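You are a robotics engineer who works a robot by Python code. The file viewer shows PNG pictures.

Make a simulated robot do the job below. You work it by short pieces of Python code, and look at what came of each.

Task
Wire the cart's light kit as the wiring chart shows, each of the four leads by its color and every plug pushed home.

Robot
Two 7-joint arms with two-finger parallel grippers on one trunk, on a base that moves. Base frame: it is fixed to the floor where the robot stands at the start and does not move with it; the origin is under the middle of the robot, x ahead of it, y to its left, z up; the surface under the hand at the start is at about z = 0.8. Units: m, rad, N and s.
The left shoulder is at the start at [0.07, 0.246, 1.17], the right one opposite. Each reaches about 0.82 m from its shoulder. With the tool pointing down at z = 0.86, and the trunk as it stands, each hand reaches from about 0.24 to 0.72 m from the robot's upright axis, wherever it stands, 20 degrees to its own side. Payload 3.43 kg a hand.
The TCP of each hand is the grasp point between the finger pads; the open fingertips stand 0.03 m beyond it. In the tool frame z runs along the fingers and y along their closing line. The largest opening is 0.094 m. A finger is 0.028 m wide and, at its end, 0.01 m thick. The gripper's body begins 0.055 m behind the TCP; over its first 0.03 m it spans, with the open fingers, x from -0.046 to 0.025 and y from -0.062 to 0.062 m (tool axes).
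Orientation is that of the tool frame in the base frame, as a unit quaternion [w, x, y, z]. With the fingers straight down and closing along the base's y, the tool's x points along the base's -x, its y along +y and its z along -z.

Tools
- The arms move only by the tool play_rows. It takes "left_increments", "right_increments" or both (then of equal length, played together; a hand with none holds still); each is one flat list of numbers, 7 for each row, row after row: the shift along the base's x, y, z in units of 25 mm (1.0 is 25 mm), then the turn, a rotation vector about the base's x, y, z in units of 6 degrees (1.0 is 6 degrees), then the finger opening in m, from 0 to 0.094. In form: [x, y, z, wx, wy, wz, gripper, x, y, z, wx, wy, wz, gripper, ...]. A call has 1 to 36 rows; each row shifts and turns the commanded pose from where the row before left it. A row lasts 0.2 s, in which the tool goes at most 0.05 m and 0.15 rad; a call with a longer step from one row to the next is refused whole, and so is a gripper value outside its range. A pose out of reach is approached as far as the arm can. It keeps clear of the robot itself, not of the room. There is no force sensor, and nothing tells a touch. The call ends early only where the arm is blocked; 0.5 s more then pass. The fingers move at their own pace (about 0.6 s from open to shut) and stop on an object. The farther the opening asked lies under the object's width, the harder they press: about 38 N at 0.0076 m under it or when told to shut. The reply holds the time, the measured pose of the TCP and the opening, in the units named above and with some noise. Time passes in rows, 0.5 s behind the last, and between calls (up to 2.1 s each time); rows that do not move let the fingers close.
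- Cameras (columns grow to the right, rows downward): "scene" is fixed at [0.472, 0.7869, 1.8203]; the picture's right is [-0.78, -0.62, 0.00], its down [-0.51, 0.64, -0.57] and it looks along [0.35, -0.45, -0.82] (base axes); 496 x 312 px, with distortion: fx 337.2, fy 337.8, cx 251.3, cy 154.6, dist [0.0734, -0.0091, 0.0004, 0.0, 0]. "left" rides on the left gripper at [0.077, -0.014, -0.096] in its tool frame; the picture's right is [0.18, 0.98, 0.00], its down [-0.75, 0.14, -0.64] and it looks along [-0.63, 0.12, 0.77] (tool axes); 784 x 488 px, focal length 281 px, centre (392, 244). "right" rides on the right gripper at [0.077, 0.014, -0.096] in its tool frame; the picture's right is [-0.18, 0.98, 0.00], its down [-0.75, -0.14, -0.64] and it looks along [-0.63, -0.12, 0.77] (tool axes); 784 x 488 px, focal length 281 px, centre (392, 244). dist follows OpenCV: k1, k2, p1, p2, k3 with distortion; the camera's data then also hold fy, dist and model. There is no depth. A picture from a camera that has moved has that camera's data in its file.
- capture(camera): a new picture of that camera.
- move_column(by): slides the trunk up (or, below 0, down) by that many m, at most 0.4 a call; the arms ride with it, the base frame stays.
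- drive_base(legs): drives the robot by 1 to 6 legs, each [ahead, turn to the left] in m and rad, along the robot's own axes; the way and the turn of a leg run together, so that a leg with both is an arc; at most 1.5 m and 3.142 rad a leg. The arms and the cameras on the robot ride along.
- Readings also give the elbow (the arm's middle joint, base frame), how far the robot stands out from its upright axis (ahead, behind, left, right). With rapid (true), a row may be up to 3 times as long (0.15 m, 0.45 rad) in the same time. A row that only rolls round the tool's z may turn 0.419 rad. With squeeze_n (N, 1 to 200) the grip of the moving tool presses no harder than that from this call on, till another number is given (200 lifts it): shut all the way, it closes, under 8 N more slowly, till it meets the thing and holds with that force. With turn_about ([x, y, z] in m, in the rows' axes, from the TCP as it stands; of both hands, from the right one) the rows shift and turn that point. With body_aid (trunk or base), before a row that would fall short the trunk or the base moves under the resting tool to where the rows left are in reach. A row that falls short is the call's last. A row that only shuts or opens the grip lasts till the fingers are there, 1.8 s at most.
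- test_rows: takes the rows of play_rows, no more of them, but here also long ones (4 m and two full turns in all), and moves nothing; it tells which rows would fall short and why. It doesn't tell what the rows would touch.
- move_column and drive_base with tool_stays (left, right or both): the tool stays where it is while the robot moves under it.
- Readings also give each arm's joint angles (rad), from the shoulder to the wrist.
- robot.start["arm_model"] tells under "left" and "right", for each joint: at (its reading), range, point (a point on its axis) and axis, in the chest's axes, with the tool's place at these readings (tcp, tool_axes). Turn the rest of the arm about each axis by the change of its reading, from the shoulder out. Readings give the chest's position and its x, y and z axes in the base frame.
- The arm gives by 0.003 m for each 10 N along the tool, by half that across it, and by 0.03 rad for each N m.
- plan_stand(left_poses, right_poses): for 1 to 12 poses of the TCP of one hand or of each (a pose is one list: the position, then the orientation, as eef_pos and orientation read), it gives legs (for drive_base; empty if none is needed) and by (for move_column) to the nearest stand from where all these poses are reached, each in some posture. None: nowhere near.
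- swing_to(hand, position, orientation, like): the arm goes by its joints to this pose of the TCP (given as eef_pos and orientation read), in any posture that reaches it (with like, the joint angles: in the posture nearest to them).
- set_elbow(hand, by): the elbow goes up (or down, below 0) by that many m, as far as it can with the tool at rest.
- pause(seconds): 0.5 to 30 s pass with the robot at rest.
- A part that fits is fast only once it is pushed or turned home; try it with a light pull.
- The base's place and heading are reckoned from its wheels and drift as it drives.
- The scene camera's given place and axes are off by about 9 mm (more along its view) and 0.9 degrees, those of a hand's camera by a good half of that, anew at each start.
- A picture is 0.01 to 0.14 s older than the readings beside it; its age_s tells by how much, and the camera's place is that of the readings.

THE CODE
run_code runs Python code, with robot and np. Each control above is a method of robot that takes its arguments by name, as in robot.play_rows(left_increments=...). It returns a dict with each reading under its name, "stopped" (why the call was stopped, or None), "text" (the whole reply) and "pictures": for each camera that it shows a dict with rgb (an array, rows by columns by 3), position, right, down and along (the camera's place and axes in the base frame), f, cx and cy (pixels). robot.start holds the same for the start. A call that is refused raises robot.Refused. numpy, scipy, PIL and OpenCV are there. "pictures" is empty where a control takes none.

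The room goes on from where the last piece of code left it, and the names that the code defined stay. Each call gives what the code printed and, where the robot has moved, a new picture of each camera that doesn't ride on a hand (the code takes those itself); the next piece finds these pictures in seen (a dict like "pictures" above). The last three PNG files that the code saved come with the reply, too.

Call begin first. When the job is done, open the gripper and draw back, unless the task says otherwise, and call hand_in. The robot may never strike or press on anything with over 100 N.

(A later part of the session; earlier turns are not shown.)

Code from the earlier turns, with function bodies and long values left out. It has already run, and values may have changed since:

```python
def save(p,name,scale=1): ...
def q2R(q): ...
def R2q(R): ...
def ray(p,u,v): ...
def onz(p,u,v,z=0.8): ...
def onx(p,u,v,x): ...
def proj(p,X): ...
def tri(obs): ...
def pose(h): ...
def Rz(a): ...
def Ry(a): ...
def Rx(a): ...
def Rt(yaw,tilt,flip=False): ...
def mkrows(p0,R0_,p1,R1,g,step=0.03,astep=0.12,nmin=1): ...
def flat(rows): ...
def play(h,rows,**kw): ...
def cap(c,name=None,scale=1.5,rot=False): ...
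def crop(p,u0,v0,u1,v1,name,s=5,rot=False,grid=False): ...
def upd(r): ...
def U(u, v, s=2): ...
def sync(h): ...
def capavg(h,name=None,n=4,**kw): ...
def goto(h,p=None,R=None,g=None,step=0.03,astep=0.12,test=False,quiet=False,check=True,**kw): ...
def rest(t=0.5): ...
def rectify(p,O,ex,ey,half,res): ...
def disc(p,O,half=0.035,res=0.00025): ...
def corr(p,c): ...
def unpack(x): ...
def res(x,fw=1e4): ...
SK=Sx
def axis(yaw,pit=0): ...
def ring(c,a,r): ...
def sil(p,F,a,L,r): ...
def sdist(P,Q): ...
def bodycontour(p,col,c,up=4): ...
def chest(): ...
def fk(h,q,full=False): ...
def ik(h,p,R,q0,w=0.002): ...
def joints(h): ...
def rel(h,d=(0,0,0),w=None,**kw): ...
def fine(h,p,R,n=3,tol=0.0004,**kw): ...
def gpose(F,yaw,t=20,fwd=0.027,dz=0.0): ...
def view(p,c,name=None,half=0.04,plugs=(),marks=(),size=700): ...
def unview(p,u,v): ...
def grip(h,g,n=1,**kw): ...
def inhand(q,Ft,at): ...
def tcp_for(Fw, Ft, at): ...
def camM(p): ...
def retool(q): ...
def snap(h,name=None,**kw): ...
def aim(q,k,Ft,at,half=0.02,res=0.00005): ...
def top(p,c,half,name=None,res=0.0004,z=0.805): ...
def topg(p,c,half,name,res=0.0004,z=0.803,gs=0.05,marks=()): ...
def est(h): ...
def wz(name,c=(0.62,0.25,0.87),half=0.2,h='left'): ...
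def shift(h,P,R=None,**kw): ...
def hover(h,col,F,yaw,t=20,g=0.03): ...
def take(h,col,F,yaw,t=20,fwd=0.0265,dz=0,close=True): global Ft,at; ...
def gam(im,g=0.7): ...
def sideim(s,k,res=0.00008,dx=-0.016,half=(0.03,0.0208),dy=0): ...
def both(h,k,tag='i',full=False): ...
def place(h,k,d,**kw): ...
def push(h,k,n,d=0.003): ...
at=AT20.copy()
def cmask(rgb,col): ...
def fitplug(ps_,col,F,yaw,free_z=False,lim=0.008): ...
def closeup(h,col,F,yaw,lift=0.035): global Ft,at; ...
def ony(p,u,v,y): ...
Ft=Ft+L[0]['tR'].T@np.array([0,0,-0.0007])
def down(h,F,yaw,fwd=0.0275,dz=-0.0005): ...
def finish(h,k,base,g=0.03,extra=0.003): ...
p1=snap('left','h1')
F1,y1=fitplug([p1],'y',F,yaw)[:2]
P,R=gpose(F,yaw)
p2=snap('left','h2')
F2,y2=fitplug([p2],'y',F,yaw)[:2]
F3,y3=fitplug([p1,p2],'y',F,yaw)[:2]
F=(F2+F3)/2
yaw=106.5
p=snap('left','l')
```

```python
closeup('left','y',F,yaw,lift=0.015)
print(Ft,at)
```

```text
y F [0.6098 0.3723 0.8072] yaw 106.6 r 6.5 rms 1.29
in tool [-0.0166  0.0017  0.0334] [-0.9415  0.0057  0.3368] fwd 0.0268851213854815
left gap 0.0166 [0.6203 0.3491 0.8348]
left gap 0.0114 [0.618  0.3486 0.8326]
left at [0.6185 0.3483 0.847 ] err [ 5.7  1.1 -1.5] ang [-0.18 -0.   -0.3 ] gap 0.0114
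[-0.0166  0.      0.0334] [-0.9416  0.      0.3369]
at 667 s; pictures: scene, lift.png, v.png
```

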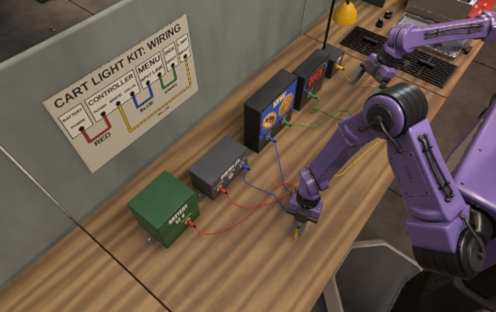

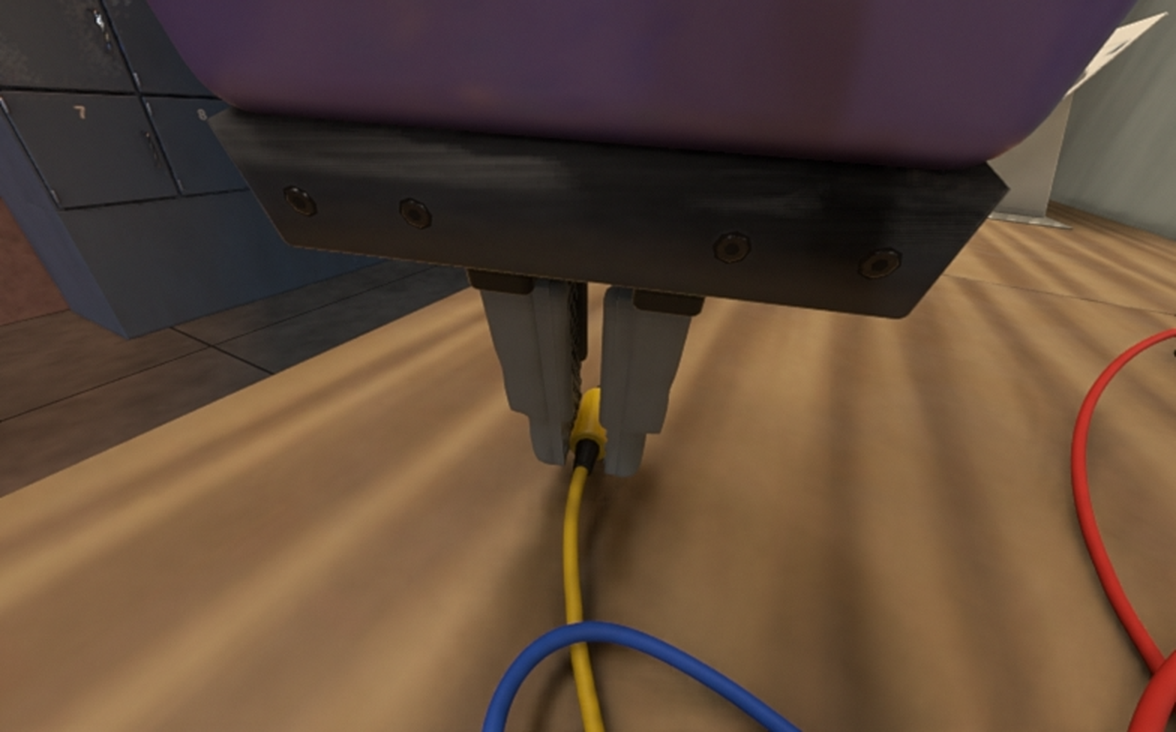

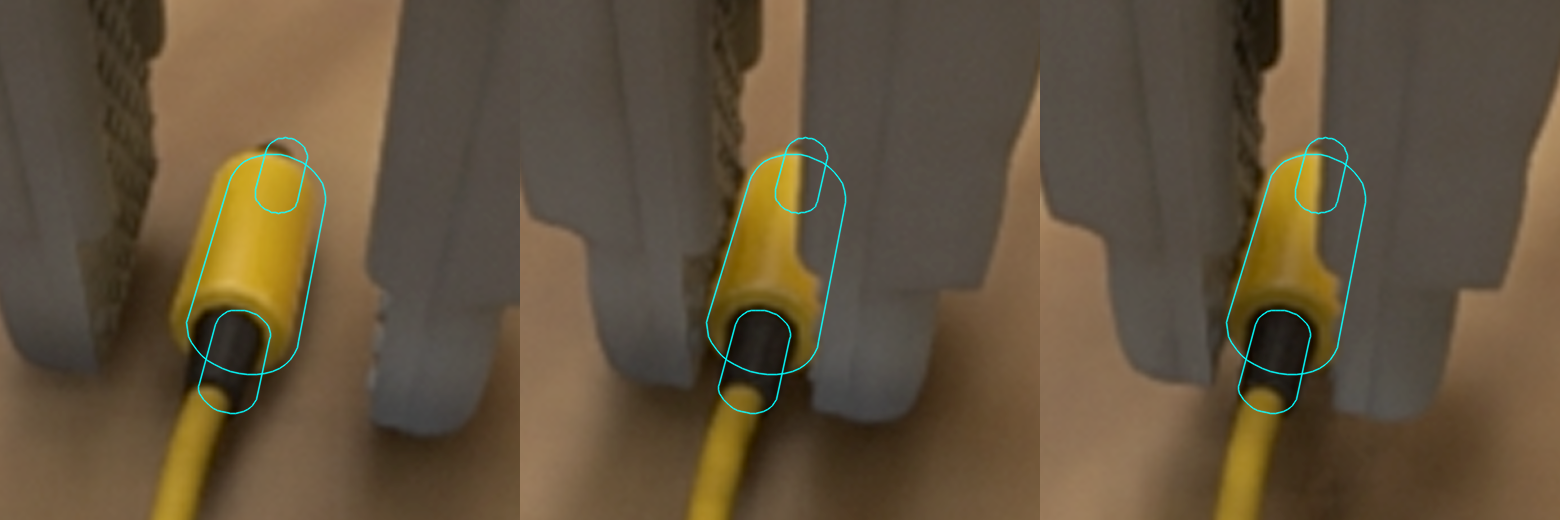

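```python
for P,Y in (([0.555,0.30,0.845],100),([0.545,0.22,0.845],90)):
    try:
        goto('left',P,Rt(Y,20),step=0.012,astep=0.08)
    except Exception as e:
        print('E',e); break
print(joints('left'))
p=snap('left','l')
cap('scene','sc',scale=3)
```

```text
E left hand would fall short: row 6, 7 (row 6: the arm would meet the robot's body; short by 0.008 m and 0.017 rad; another posture of the arm reaches the last pose; with body_aid the robot looks for a place from which the rows are in reach)
[ 2.36  -0.309  0.061  2.143 -0.215 -0.44   2.541]
at 667 s; pictures: scene, l.png, sc.png
```

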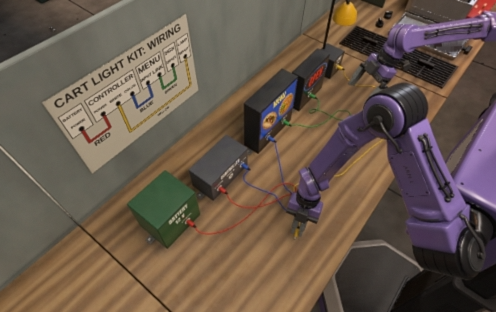

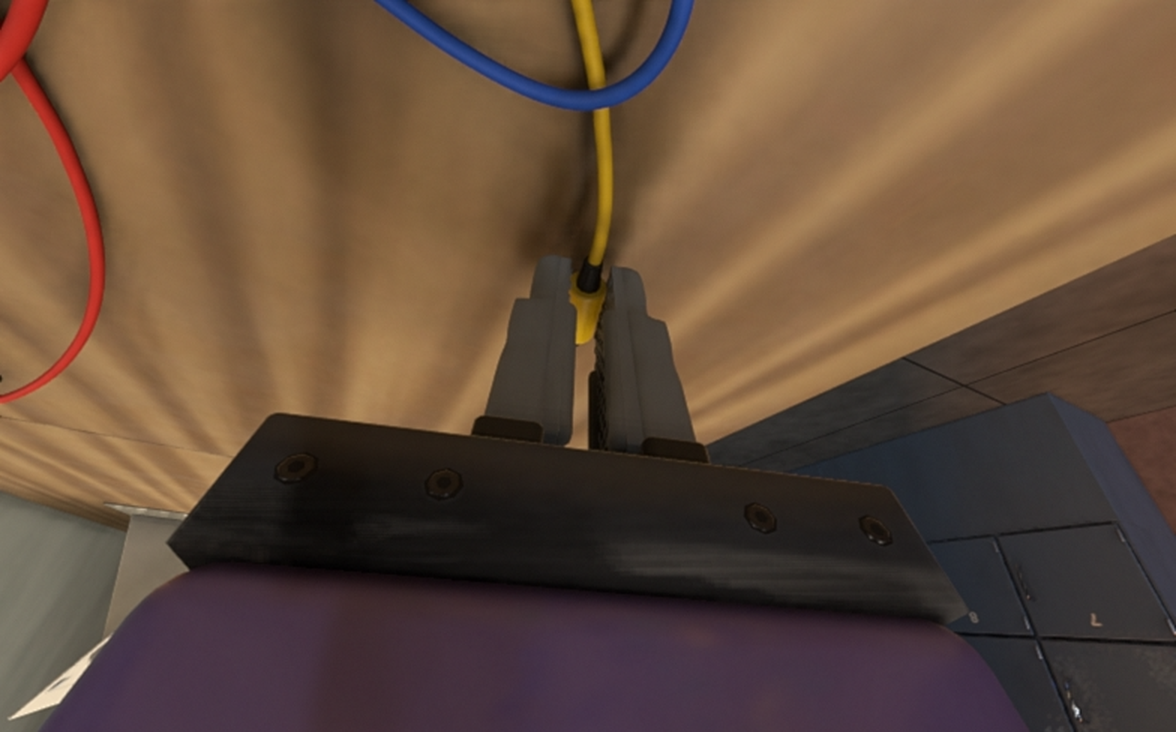

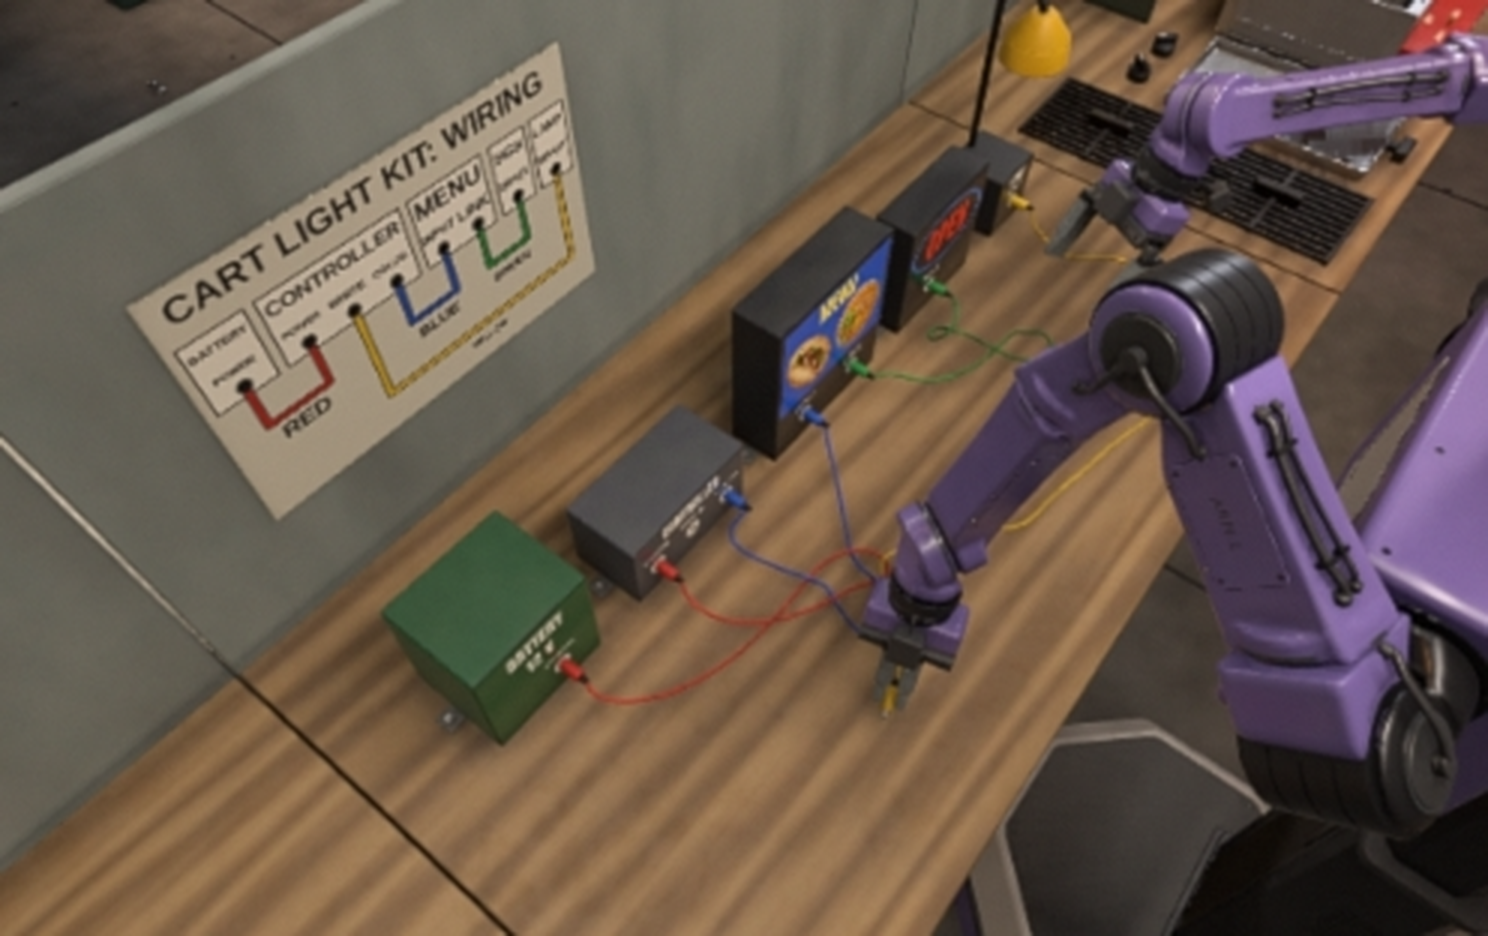

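```python
for P,Y,T in (([0.565,0.31,0.855],92,4),([0.555,0.23,0.855],80,0)):
    try:
        goto('left',P,Rt(Y,T),step=0.012,astep=0.08)
    except Exception as e:
        print('E',e); break
print(joints('left'))
p=snap('left','l')
cap('scene','sc',scale=3)
```

```text
left at [0.5698 0.3102 0.854 ] err [ 4.8  0.2 -1. ] ang [-0.1  -0.22 -0.3 ] gap 0.0114
left at [0.5594 0.2321 0.8529] err [ 4.4  2.1 -2.1] ang [-0.34 -0.13 -0.39] gap 0.0114
[ 2.484 -0.243  0.358  2.365 -0.38  -0.098  2.25 ]
at 671 s; pictures: scene, l.png, sc.png
```

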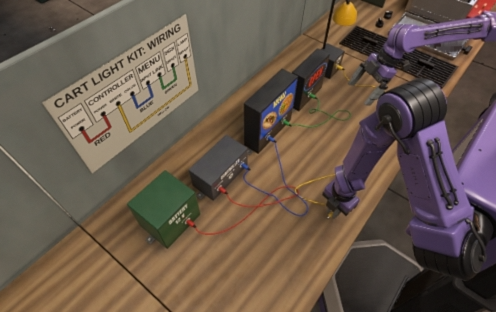

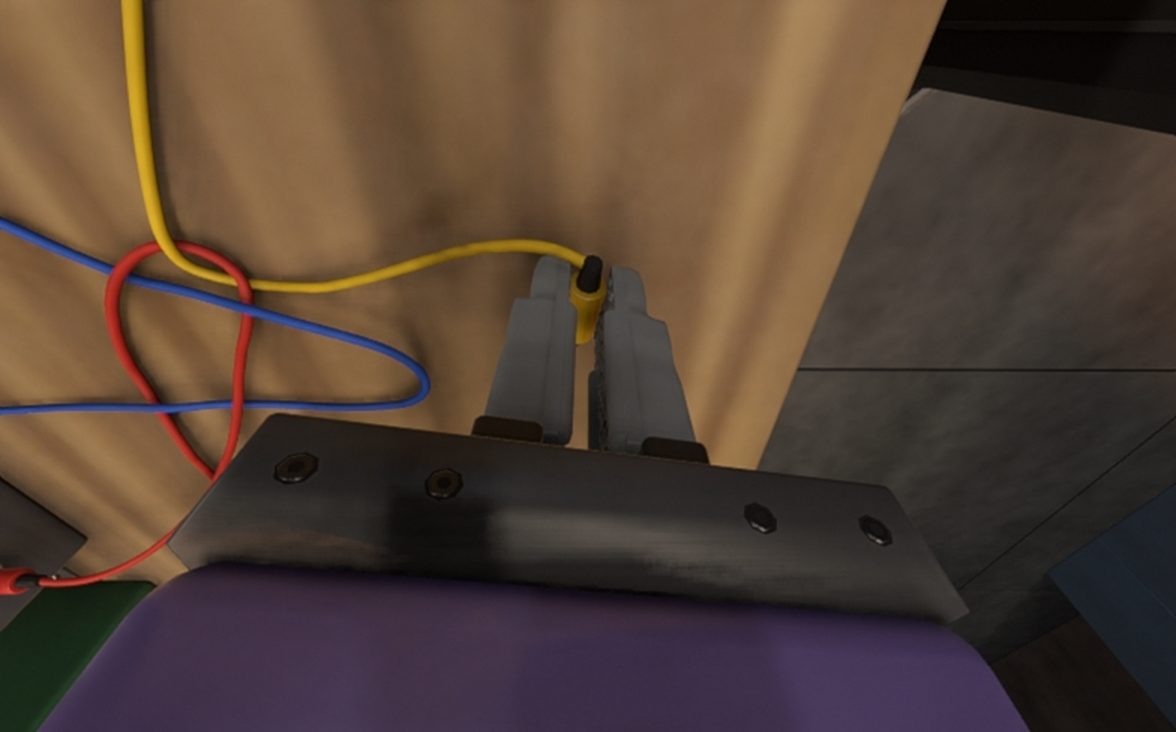

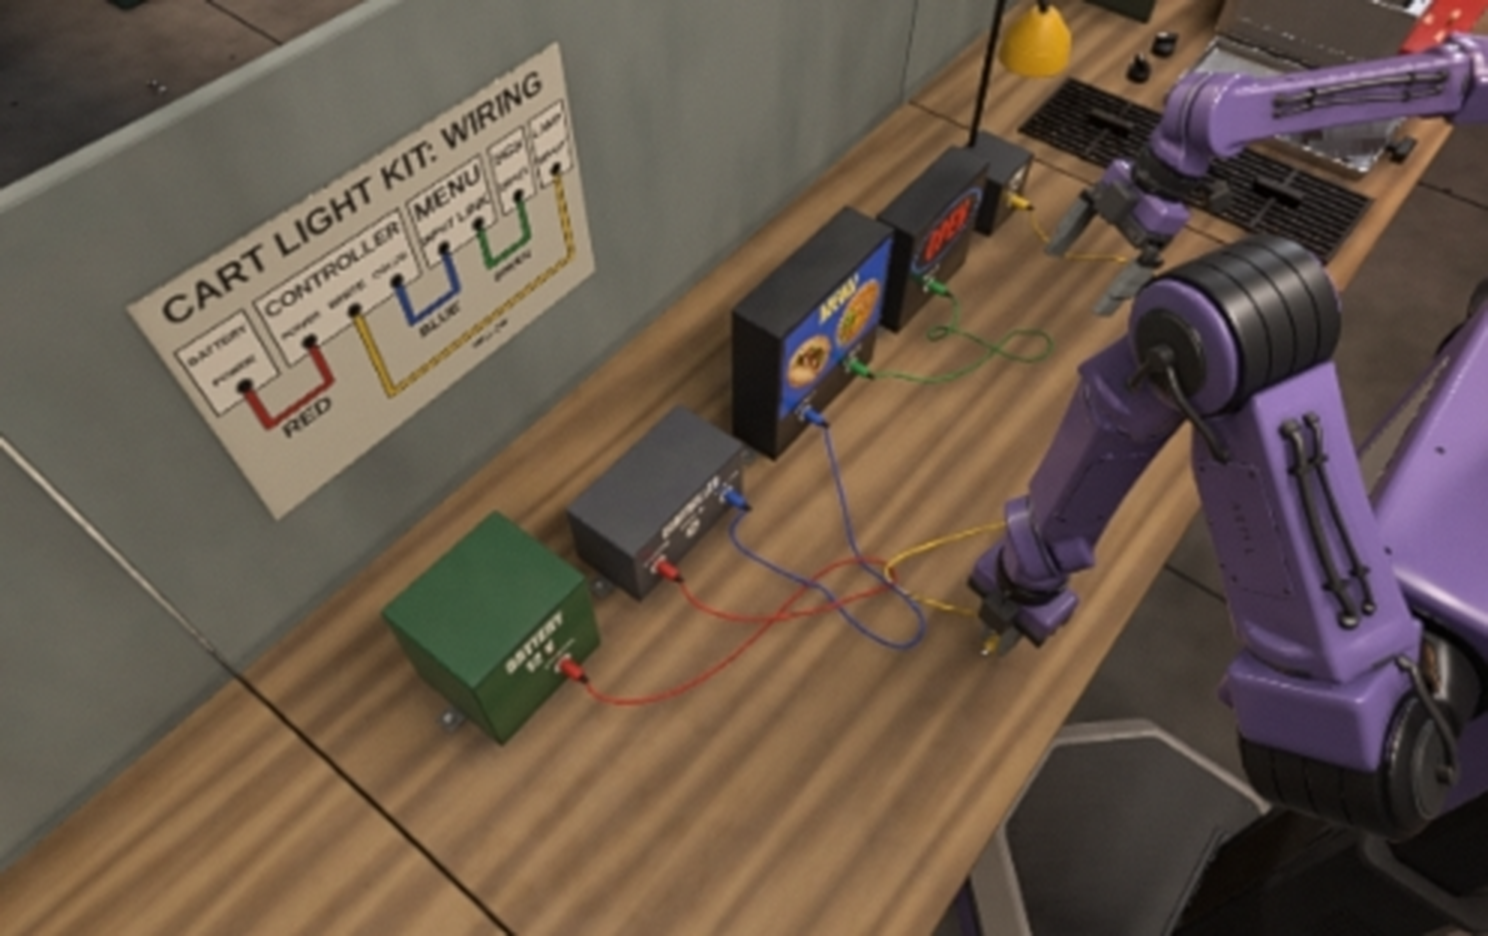

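```python
k='cW'
for P,Y,T in (([0.60,0.24,0.93],65,5),([0.69,0.29,0.96],40,12),([0.77,0.33,0.92],12,18)):
    goto('left',P,Rt(Y,T),step=0.012,astep=0.08)
p=snap('left','l')
cap('scene','sc',scale=3)
```

```text
left at [0.6083 0.2438 0.9276] err [ 8.3  3.8 -2.4] ang [ 0.17  0.1  -0.51] gap 0.0114
left at [0.697  0.2917 0.9585] err [ 7.   1.7 -1.5] ang [-0.02 -0.09 -0.37] gap 0.0114
left at [0.7744 0.3309 0.9167] err [ 4.4  0.9 -3.3] ang [ 0.27 -0.25 -0.34] gap 0.0114
at 677 s; pictures: scene, l.png, sc.png
```

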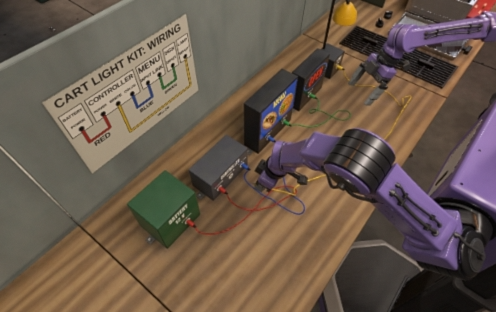

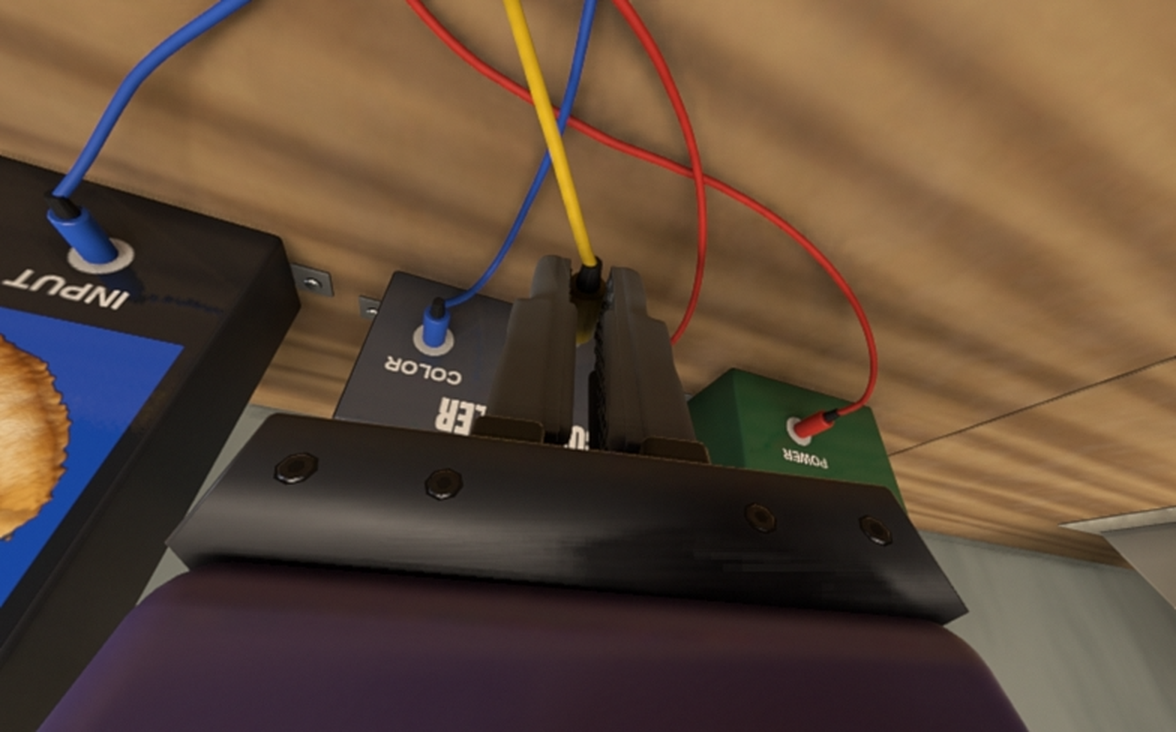

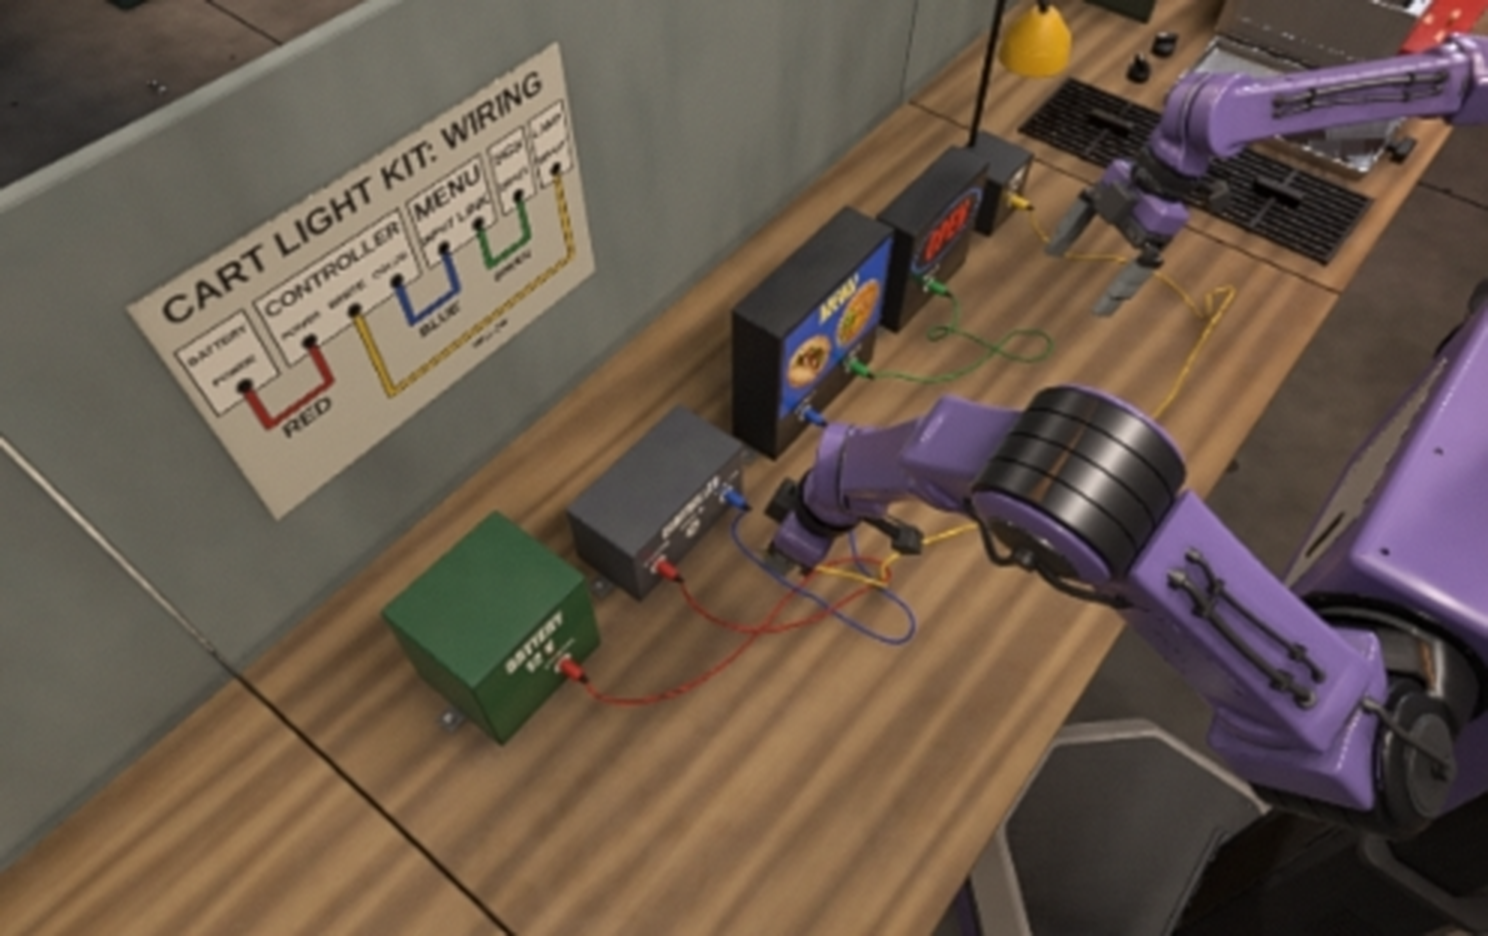

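```python
P,R=tcp_for(SK[k]-[0.05,0,0],Ft,at)
goto('left',P,R,step=0.012,astep=0.08)
goto('right',[0.77,0.10,0.96],Rt(76,32))
goto('right',[0.795,0.19,0.91],Rt(76,32))
shift('right',np.array([0.803,0.205,0.90]),Rt(76,32))
place('left',k,0.025); place('left',k,0.016)
both('left',k,'i',full=True)
```

```text
left at [0.8293 0.341  0.8705] err [ 5.2  0.2 -1.5] ang [ 0.17 -0.01 -0.32] gap 0.0114
right at [0.7688 0.0972 0.9699] err [-1.2 -2.8  9.9] ang [-0.13  0.29  0.39] gap 0.0934
right at [0.7969 0.1857 0.9192] err [ 1.9 -4.3  9.2] ang [-0.13  0.29  0.39] gap 0.0934
right at [0.8028 0.2061 0.9004] err [ 1.6 -2.9  9.7] ang [-0.13  0.2   0.25] gap 0.0934
left at [0.8482 0.3419 0.8705] err [ 4.3  1.9 -2. ] ang [-0.21 -0.14 -0.15] gap 0.0114
left at [0.8608 0.3391 0.8726] err [ 7.6 -0.3 -1.8] ang [-0.04  0.1  -0.47] gap 0.0114
F-socket mm cam [-14.2   0.4   0.7] tcp [-13.4  -1.7   0.5] axis [-0.2 -0.2] lag [ 7.2  0.8 -1.7] gap 0.0114
at 685 s; pictures: scene, i_own.png, i_side.png, i.png
```

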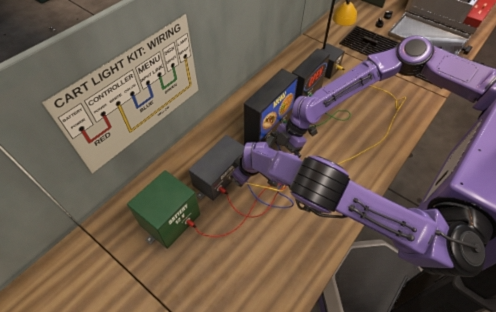

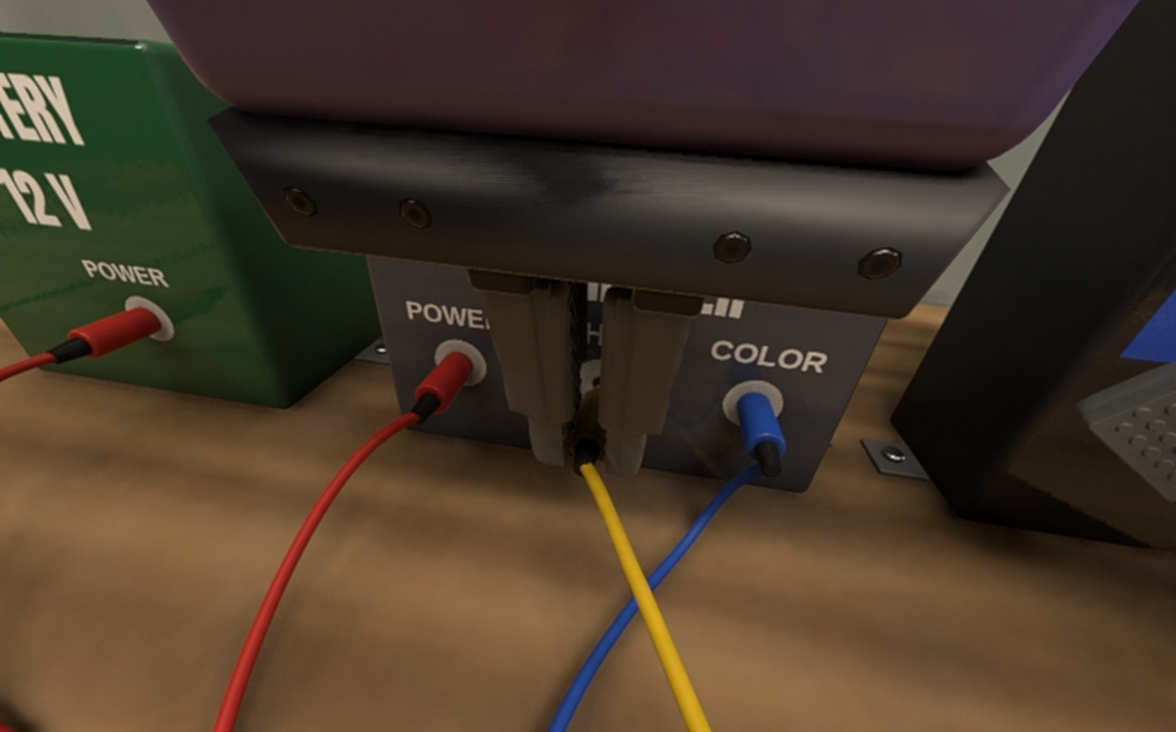

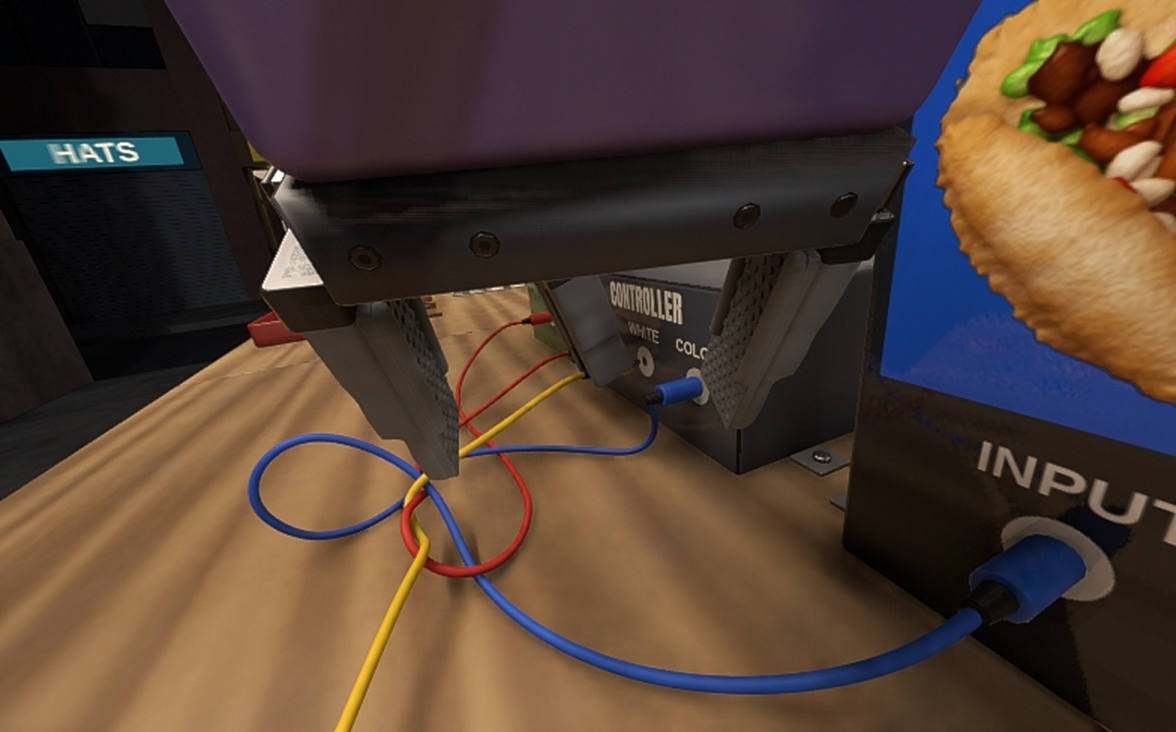

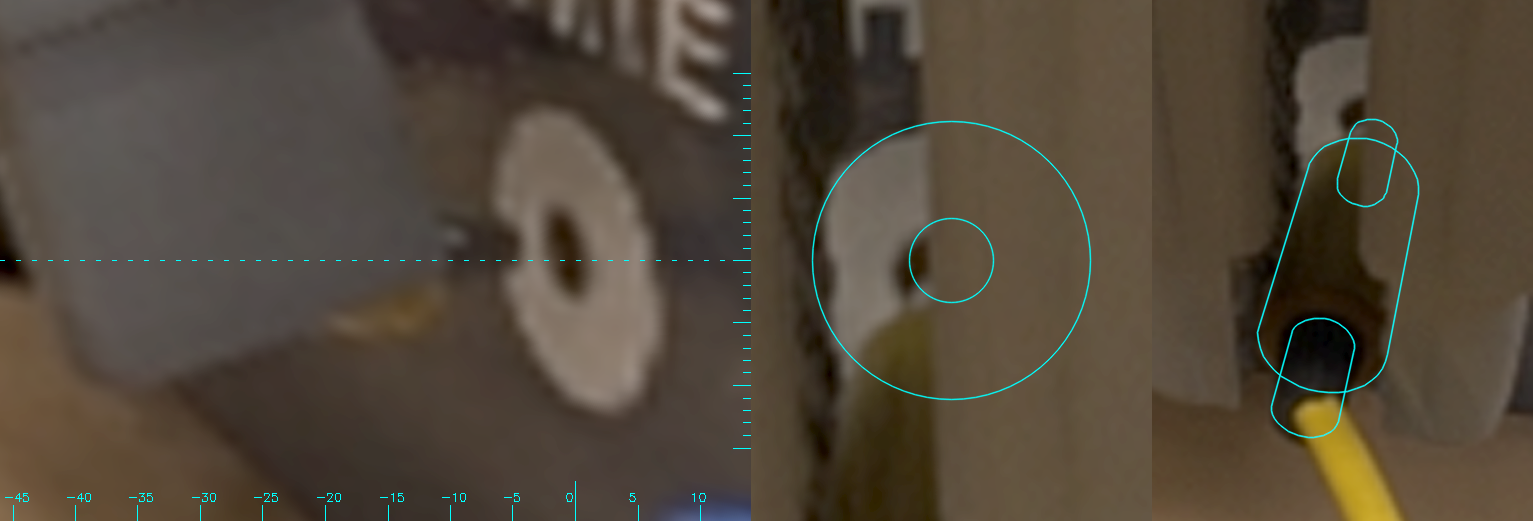

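```python
rel('left',[0.003,0.0008,-0.0007])
both('left',k,'i1')
rel('left',[0.004,0,0])
both('left',k,'i2')
```

```text
left at [0.862  0.34   0.8731] err [ 5.8 -0.2 -0.6] ang [-0.04  0.1  -0.47] gap 0.0114
F-socket mm cam [-10.7  -1.    1. ] tcp [-12.2  -0.8   1. ] axis [-0.3 -0.1] lag [ 6.6 -0.3 -0.6] gap 0.0114
left at [0.8663 0.3422 0.8717] err [ 6.1  2.  -2. ] ang [ 0.04  0.21 -0.23] gap 0.0115
F-socket mm cam [-7.7  0.9  0.2] tcp [-8.   1.5 -0.5] axis [-0.2 -0.4] lag [ 6.3  1.7 -1.6] gap 0.0115
at 687 s; pictures: scene, i1.png, i2.png
```

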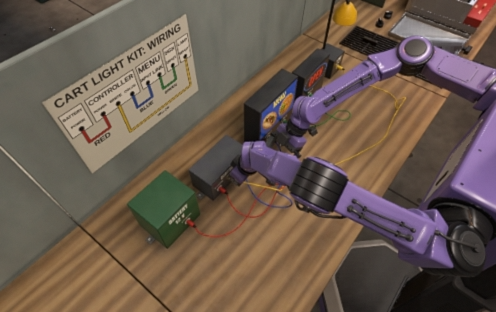

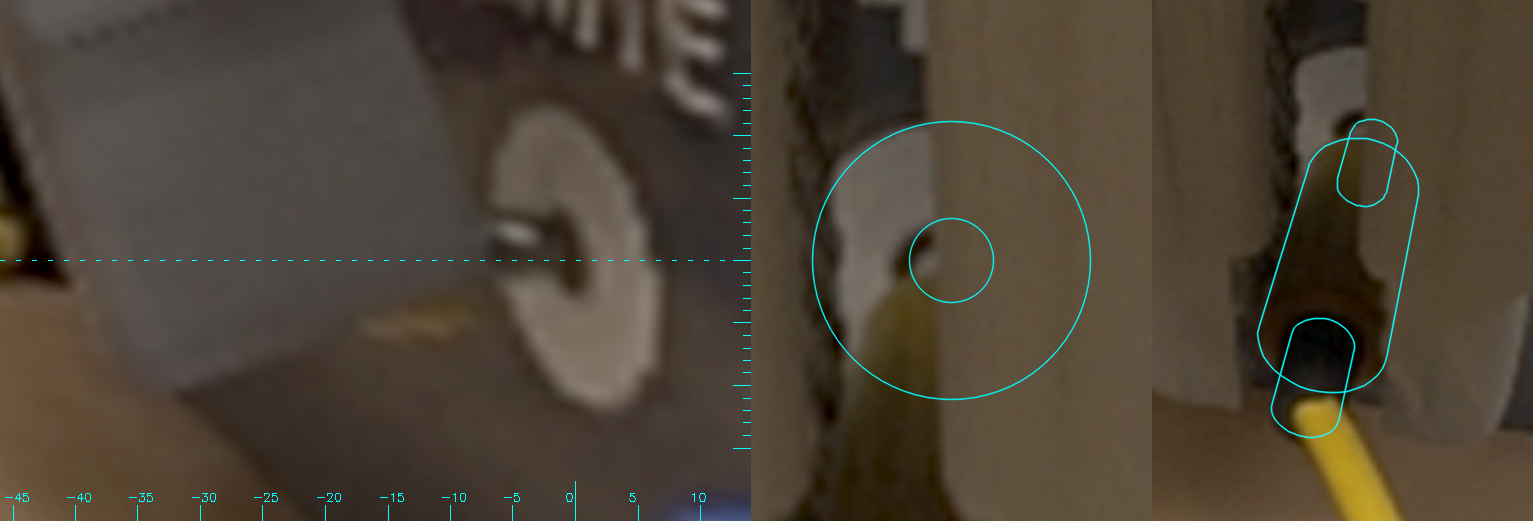

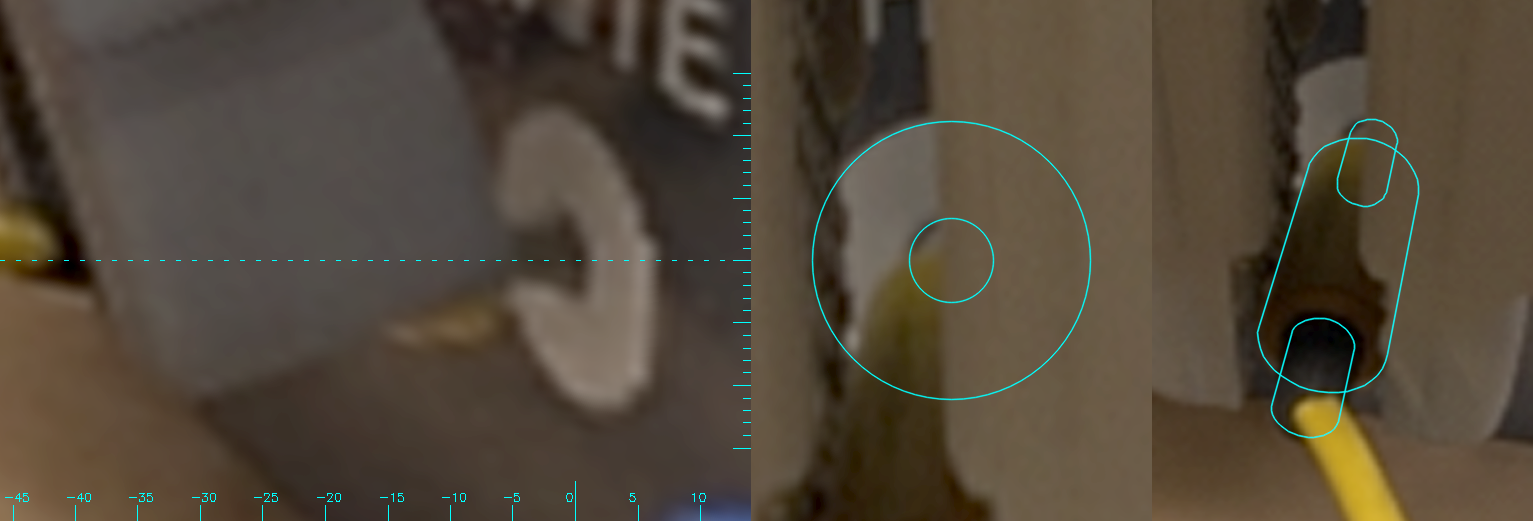

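```python
rel('left',[0.003,0,0])
push('left',k,3)
```

```text
left at [0.8664 0.3409 0.8723] err [ 3.2  0.7 -1.4] ang [ 0.06  0.32 -0.34] gap 0.0115
F-socket mm cam [-6.9 -0.3  0.2] tcp [-4.8  2.   0.3] axis [-0.2 -0.7] lag [ 2.4  1.4 -1.1] gap 0.0114
F-socket mm cam [-4.6  1.2 -0.6] tcp [-5.3  0.2  1.3] axis [-0.2 -0.8] lag [ 0.3  1.2 -1. ] gap 0.0114
F-socket mm cam [-1.   0.8 -0.6] tcp [0.  1.8 0.5] axis [-0.2 -0.8] lag [ 1.8  1.8 -1.4] gap 0.0114
at 691 s; pictures: scene, i1.png, i2.png, i3.png
```

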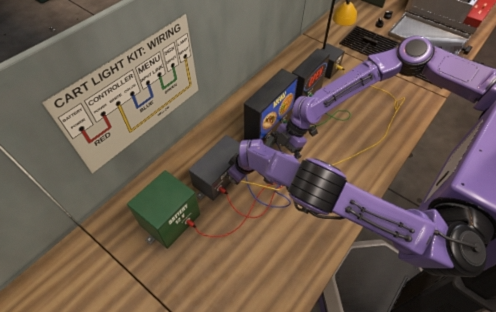

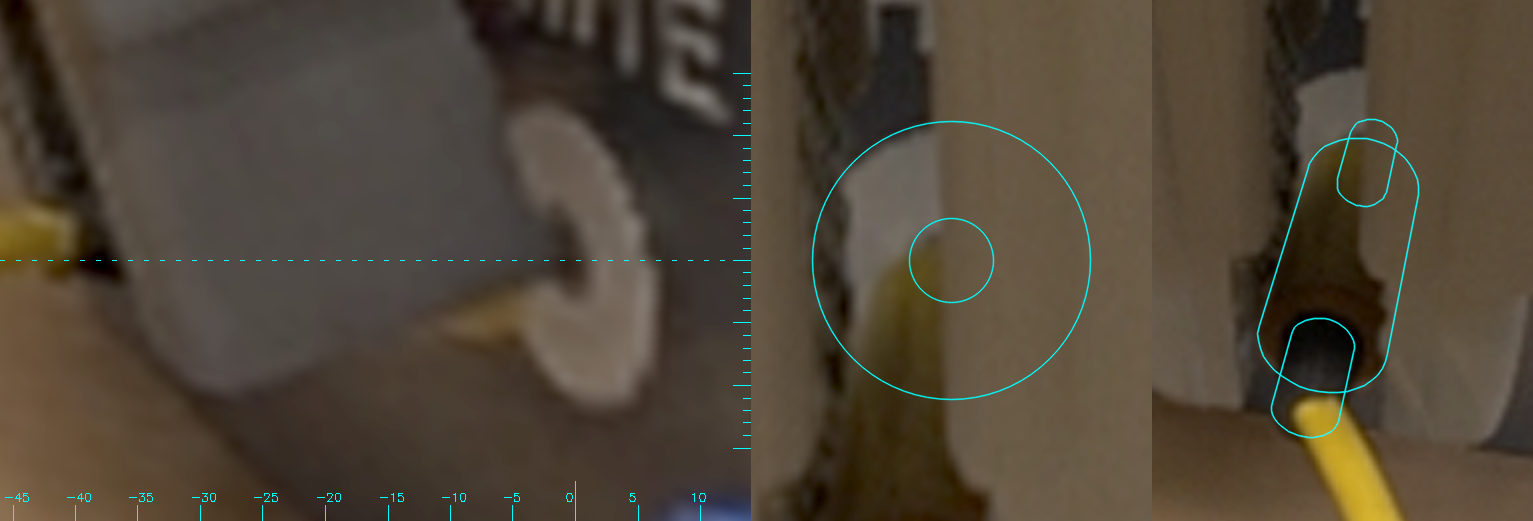

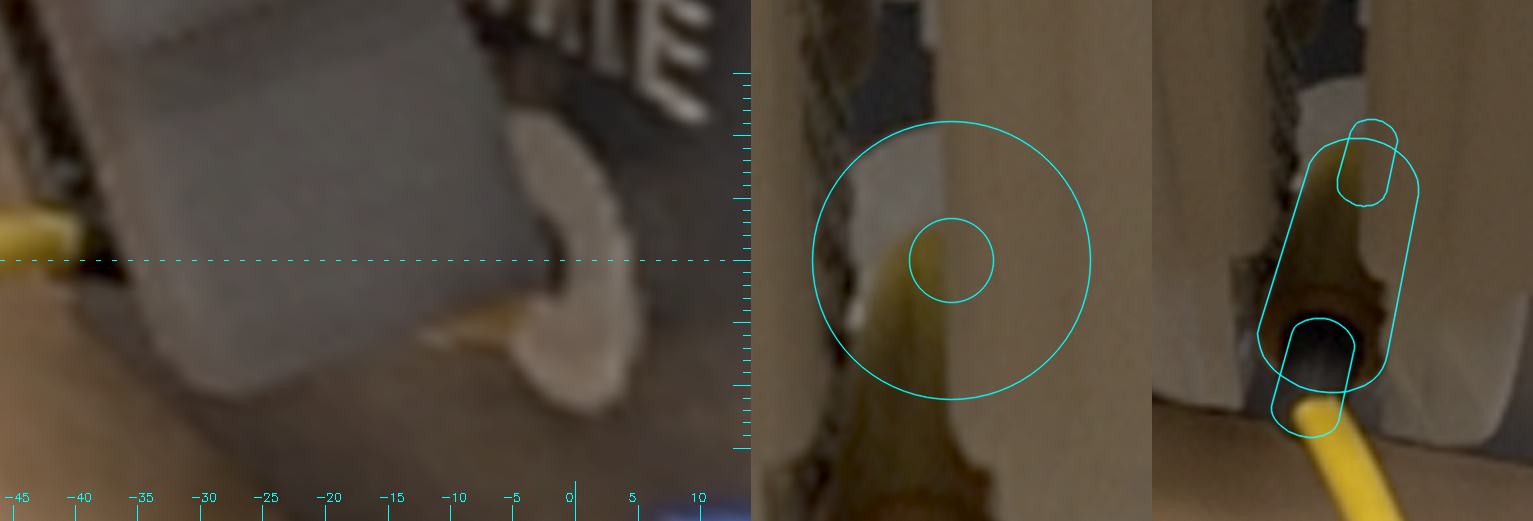

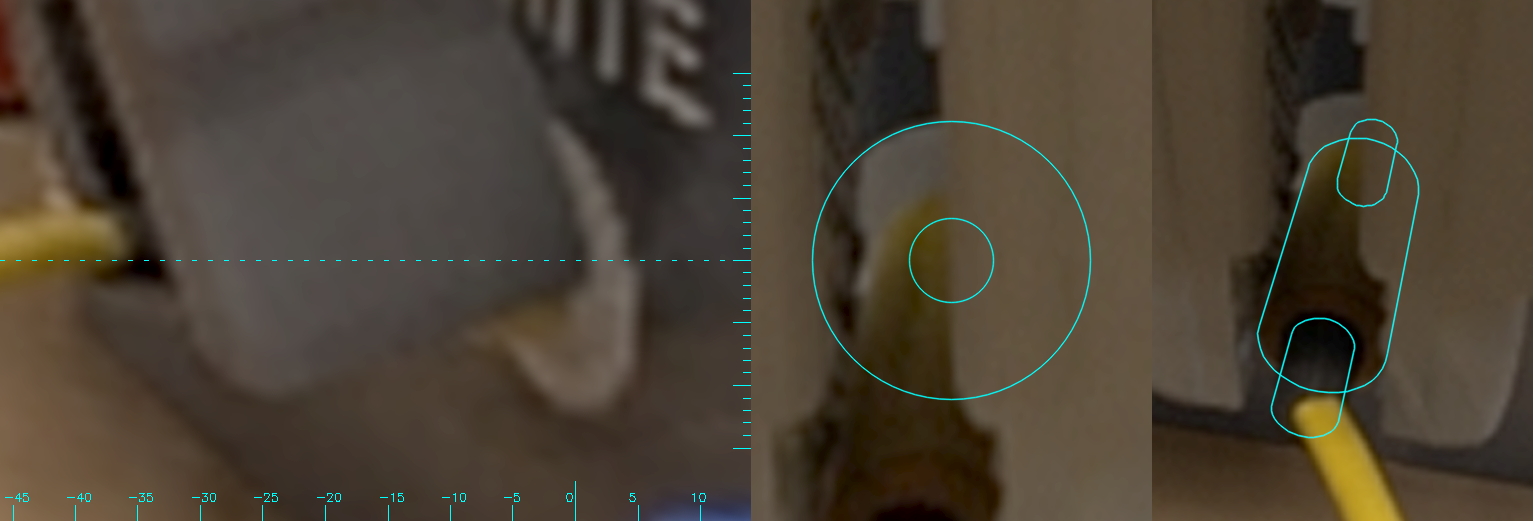

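```python
push('left',k,2)
```

```text
F-socket mm cam [-0.2  0.8  0.2] tcp [-0.8  1.  -0.2] axis [-0.3 -1. ] lag [-1.1  1.4 -1.2] gap 0.0114
F-socket mm cam [-0.6  1.7 -0.1] tcp [-0.7  1.1 -0.1] axis [-0.2 -1.3] lag [-4.2  1.8 -1.2] gap 0.0114
at 693 s; pictures: scene, i1.png, i2.png
```

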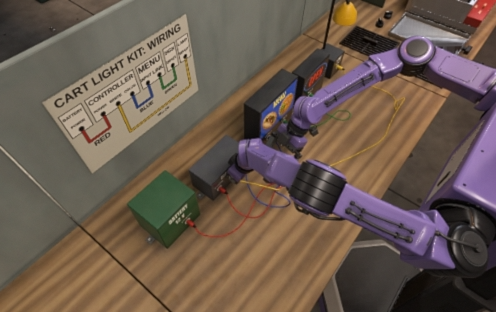

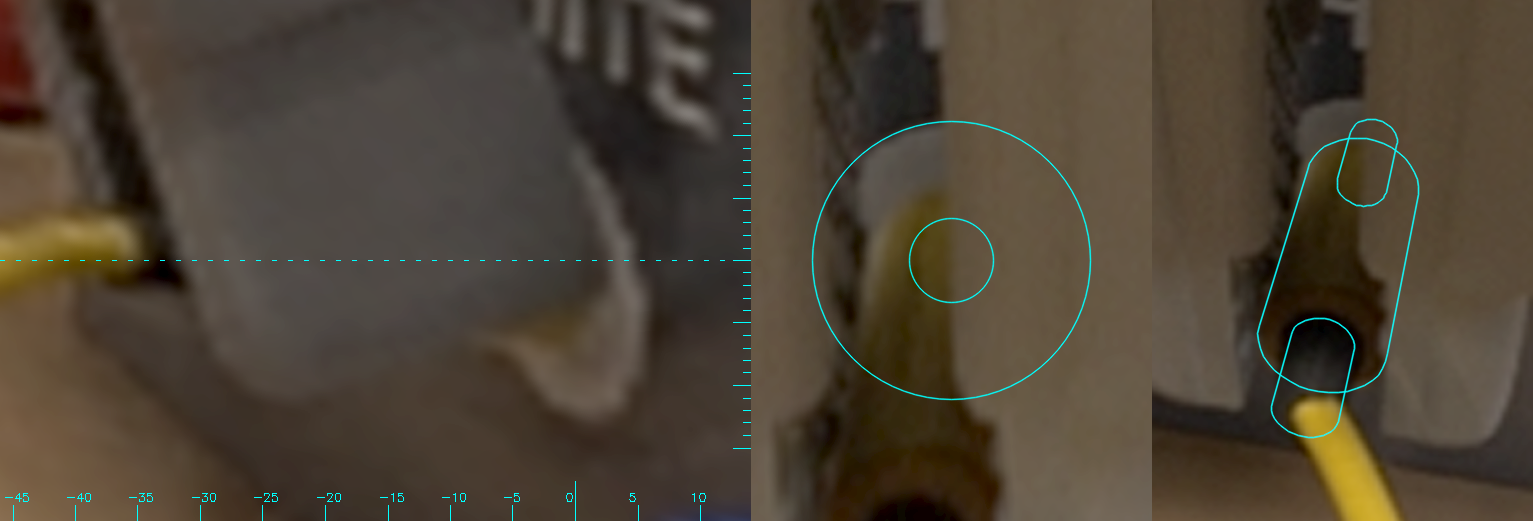

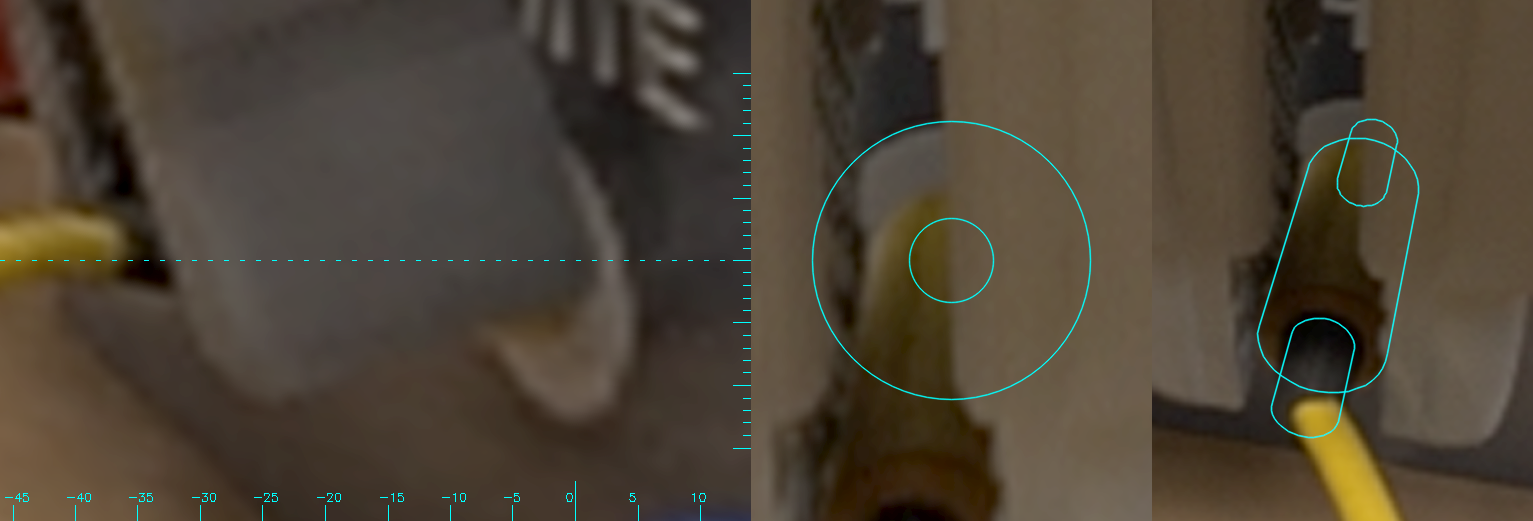

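```python
finish('left',k,0.0045,extra=0.0005)
```

```text
F-socket mm cam [-0.5  1.7 -0.1] tcp [-0.8  1.1 -0.2] axis [-0.2 -1.4] lag [-4.6  1.8 -1.2] gap 0.0114
F-socket mm cam [-0.   0.3 -1.2] tcp [-0.8  1.  -0.3] axis [-0.2 -0.4] lag [ 6.3  1.3 -2.2] gap 0.0114
left gap 0.0298 [0.8765 0.3409 0.8735]
at 700 s; pictures: scene, i1.png, i2.png, i3.png
```

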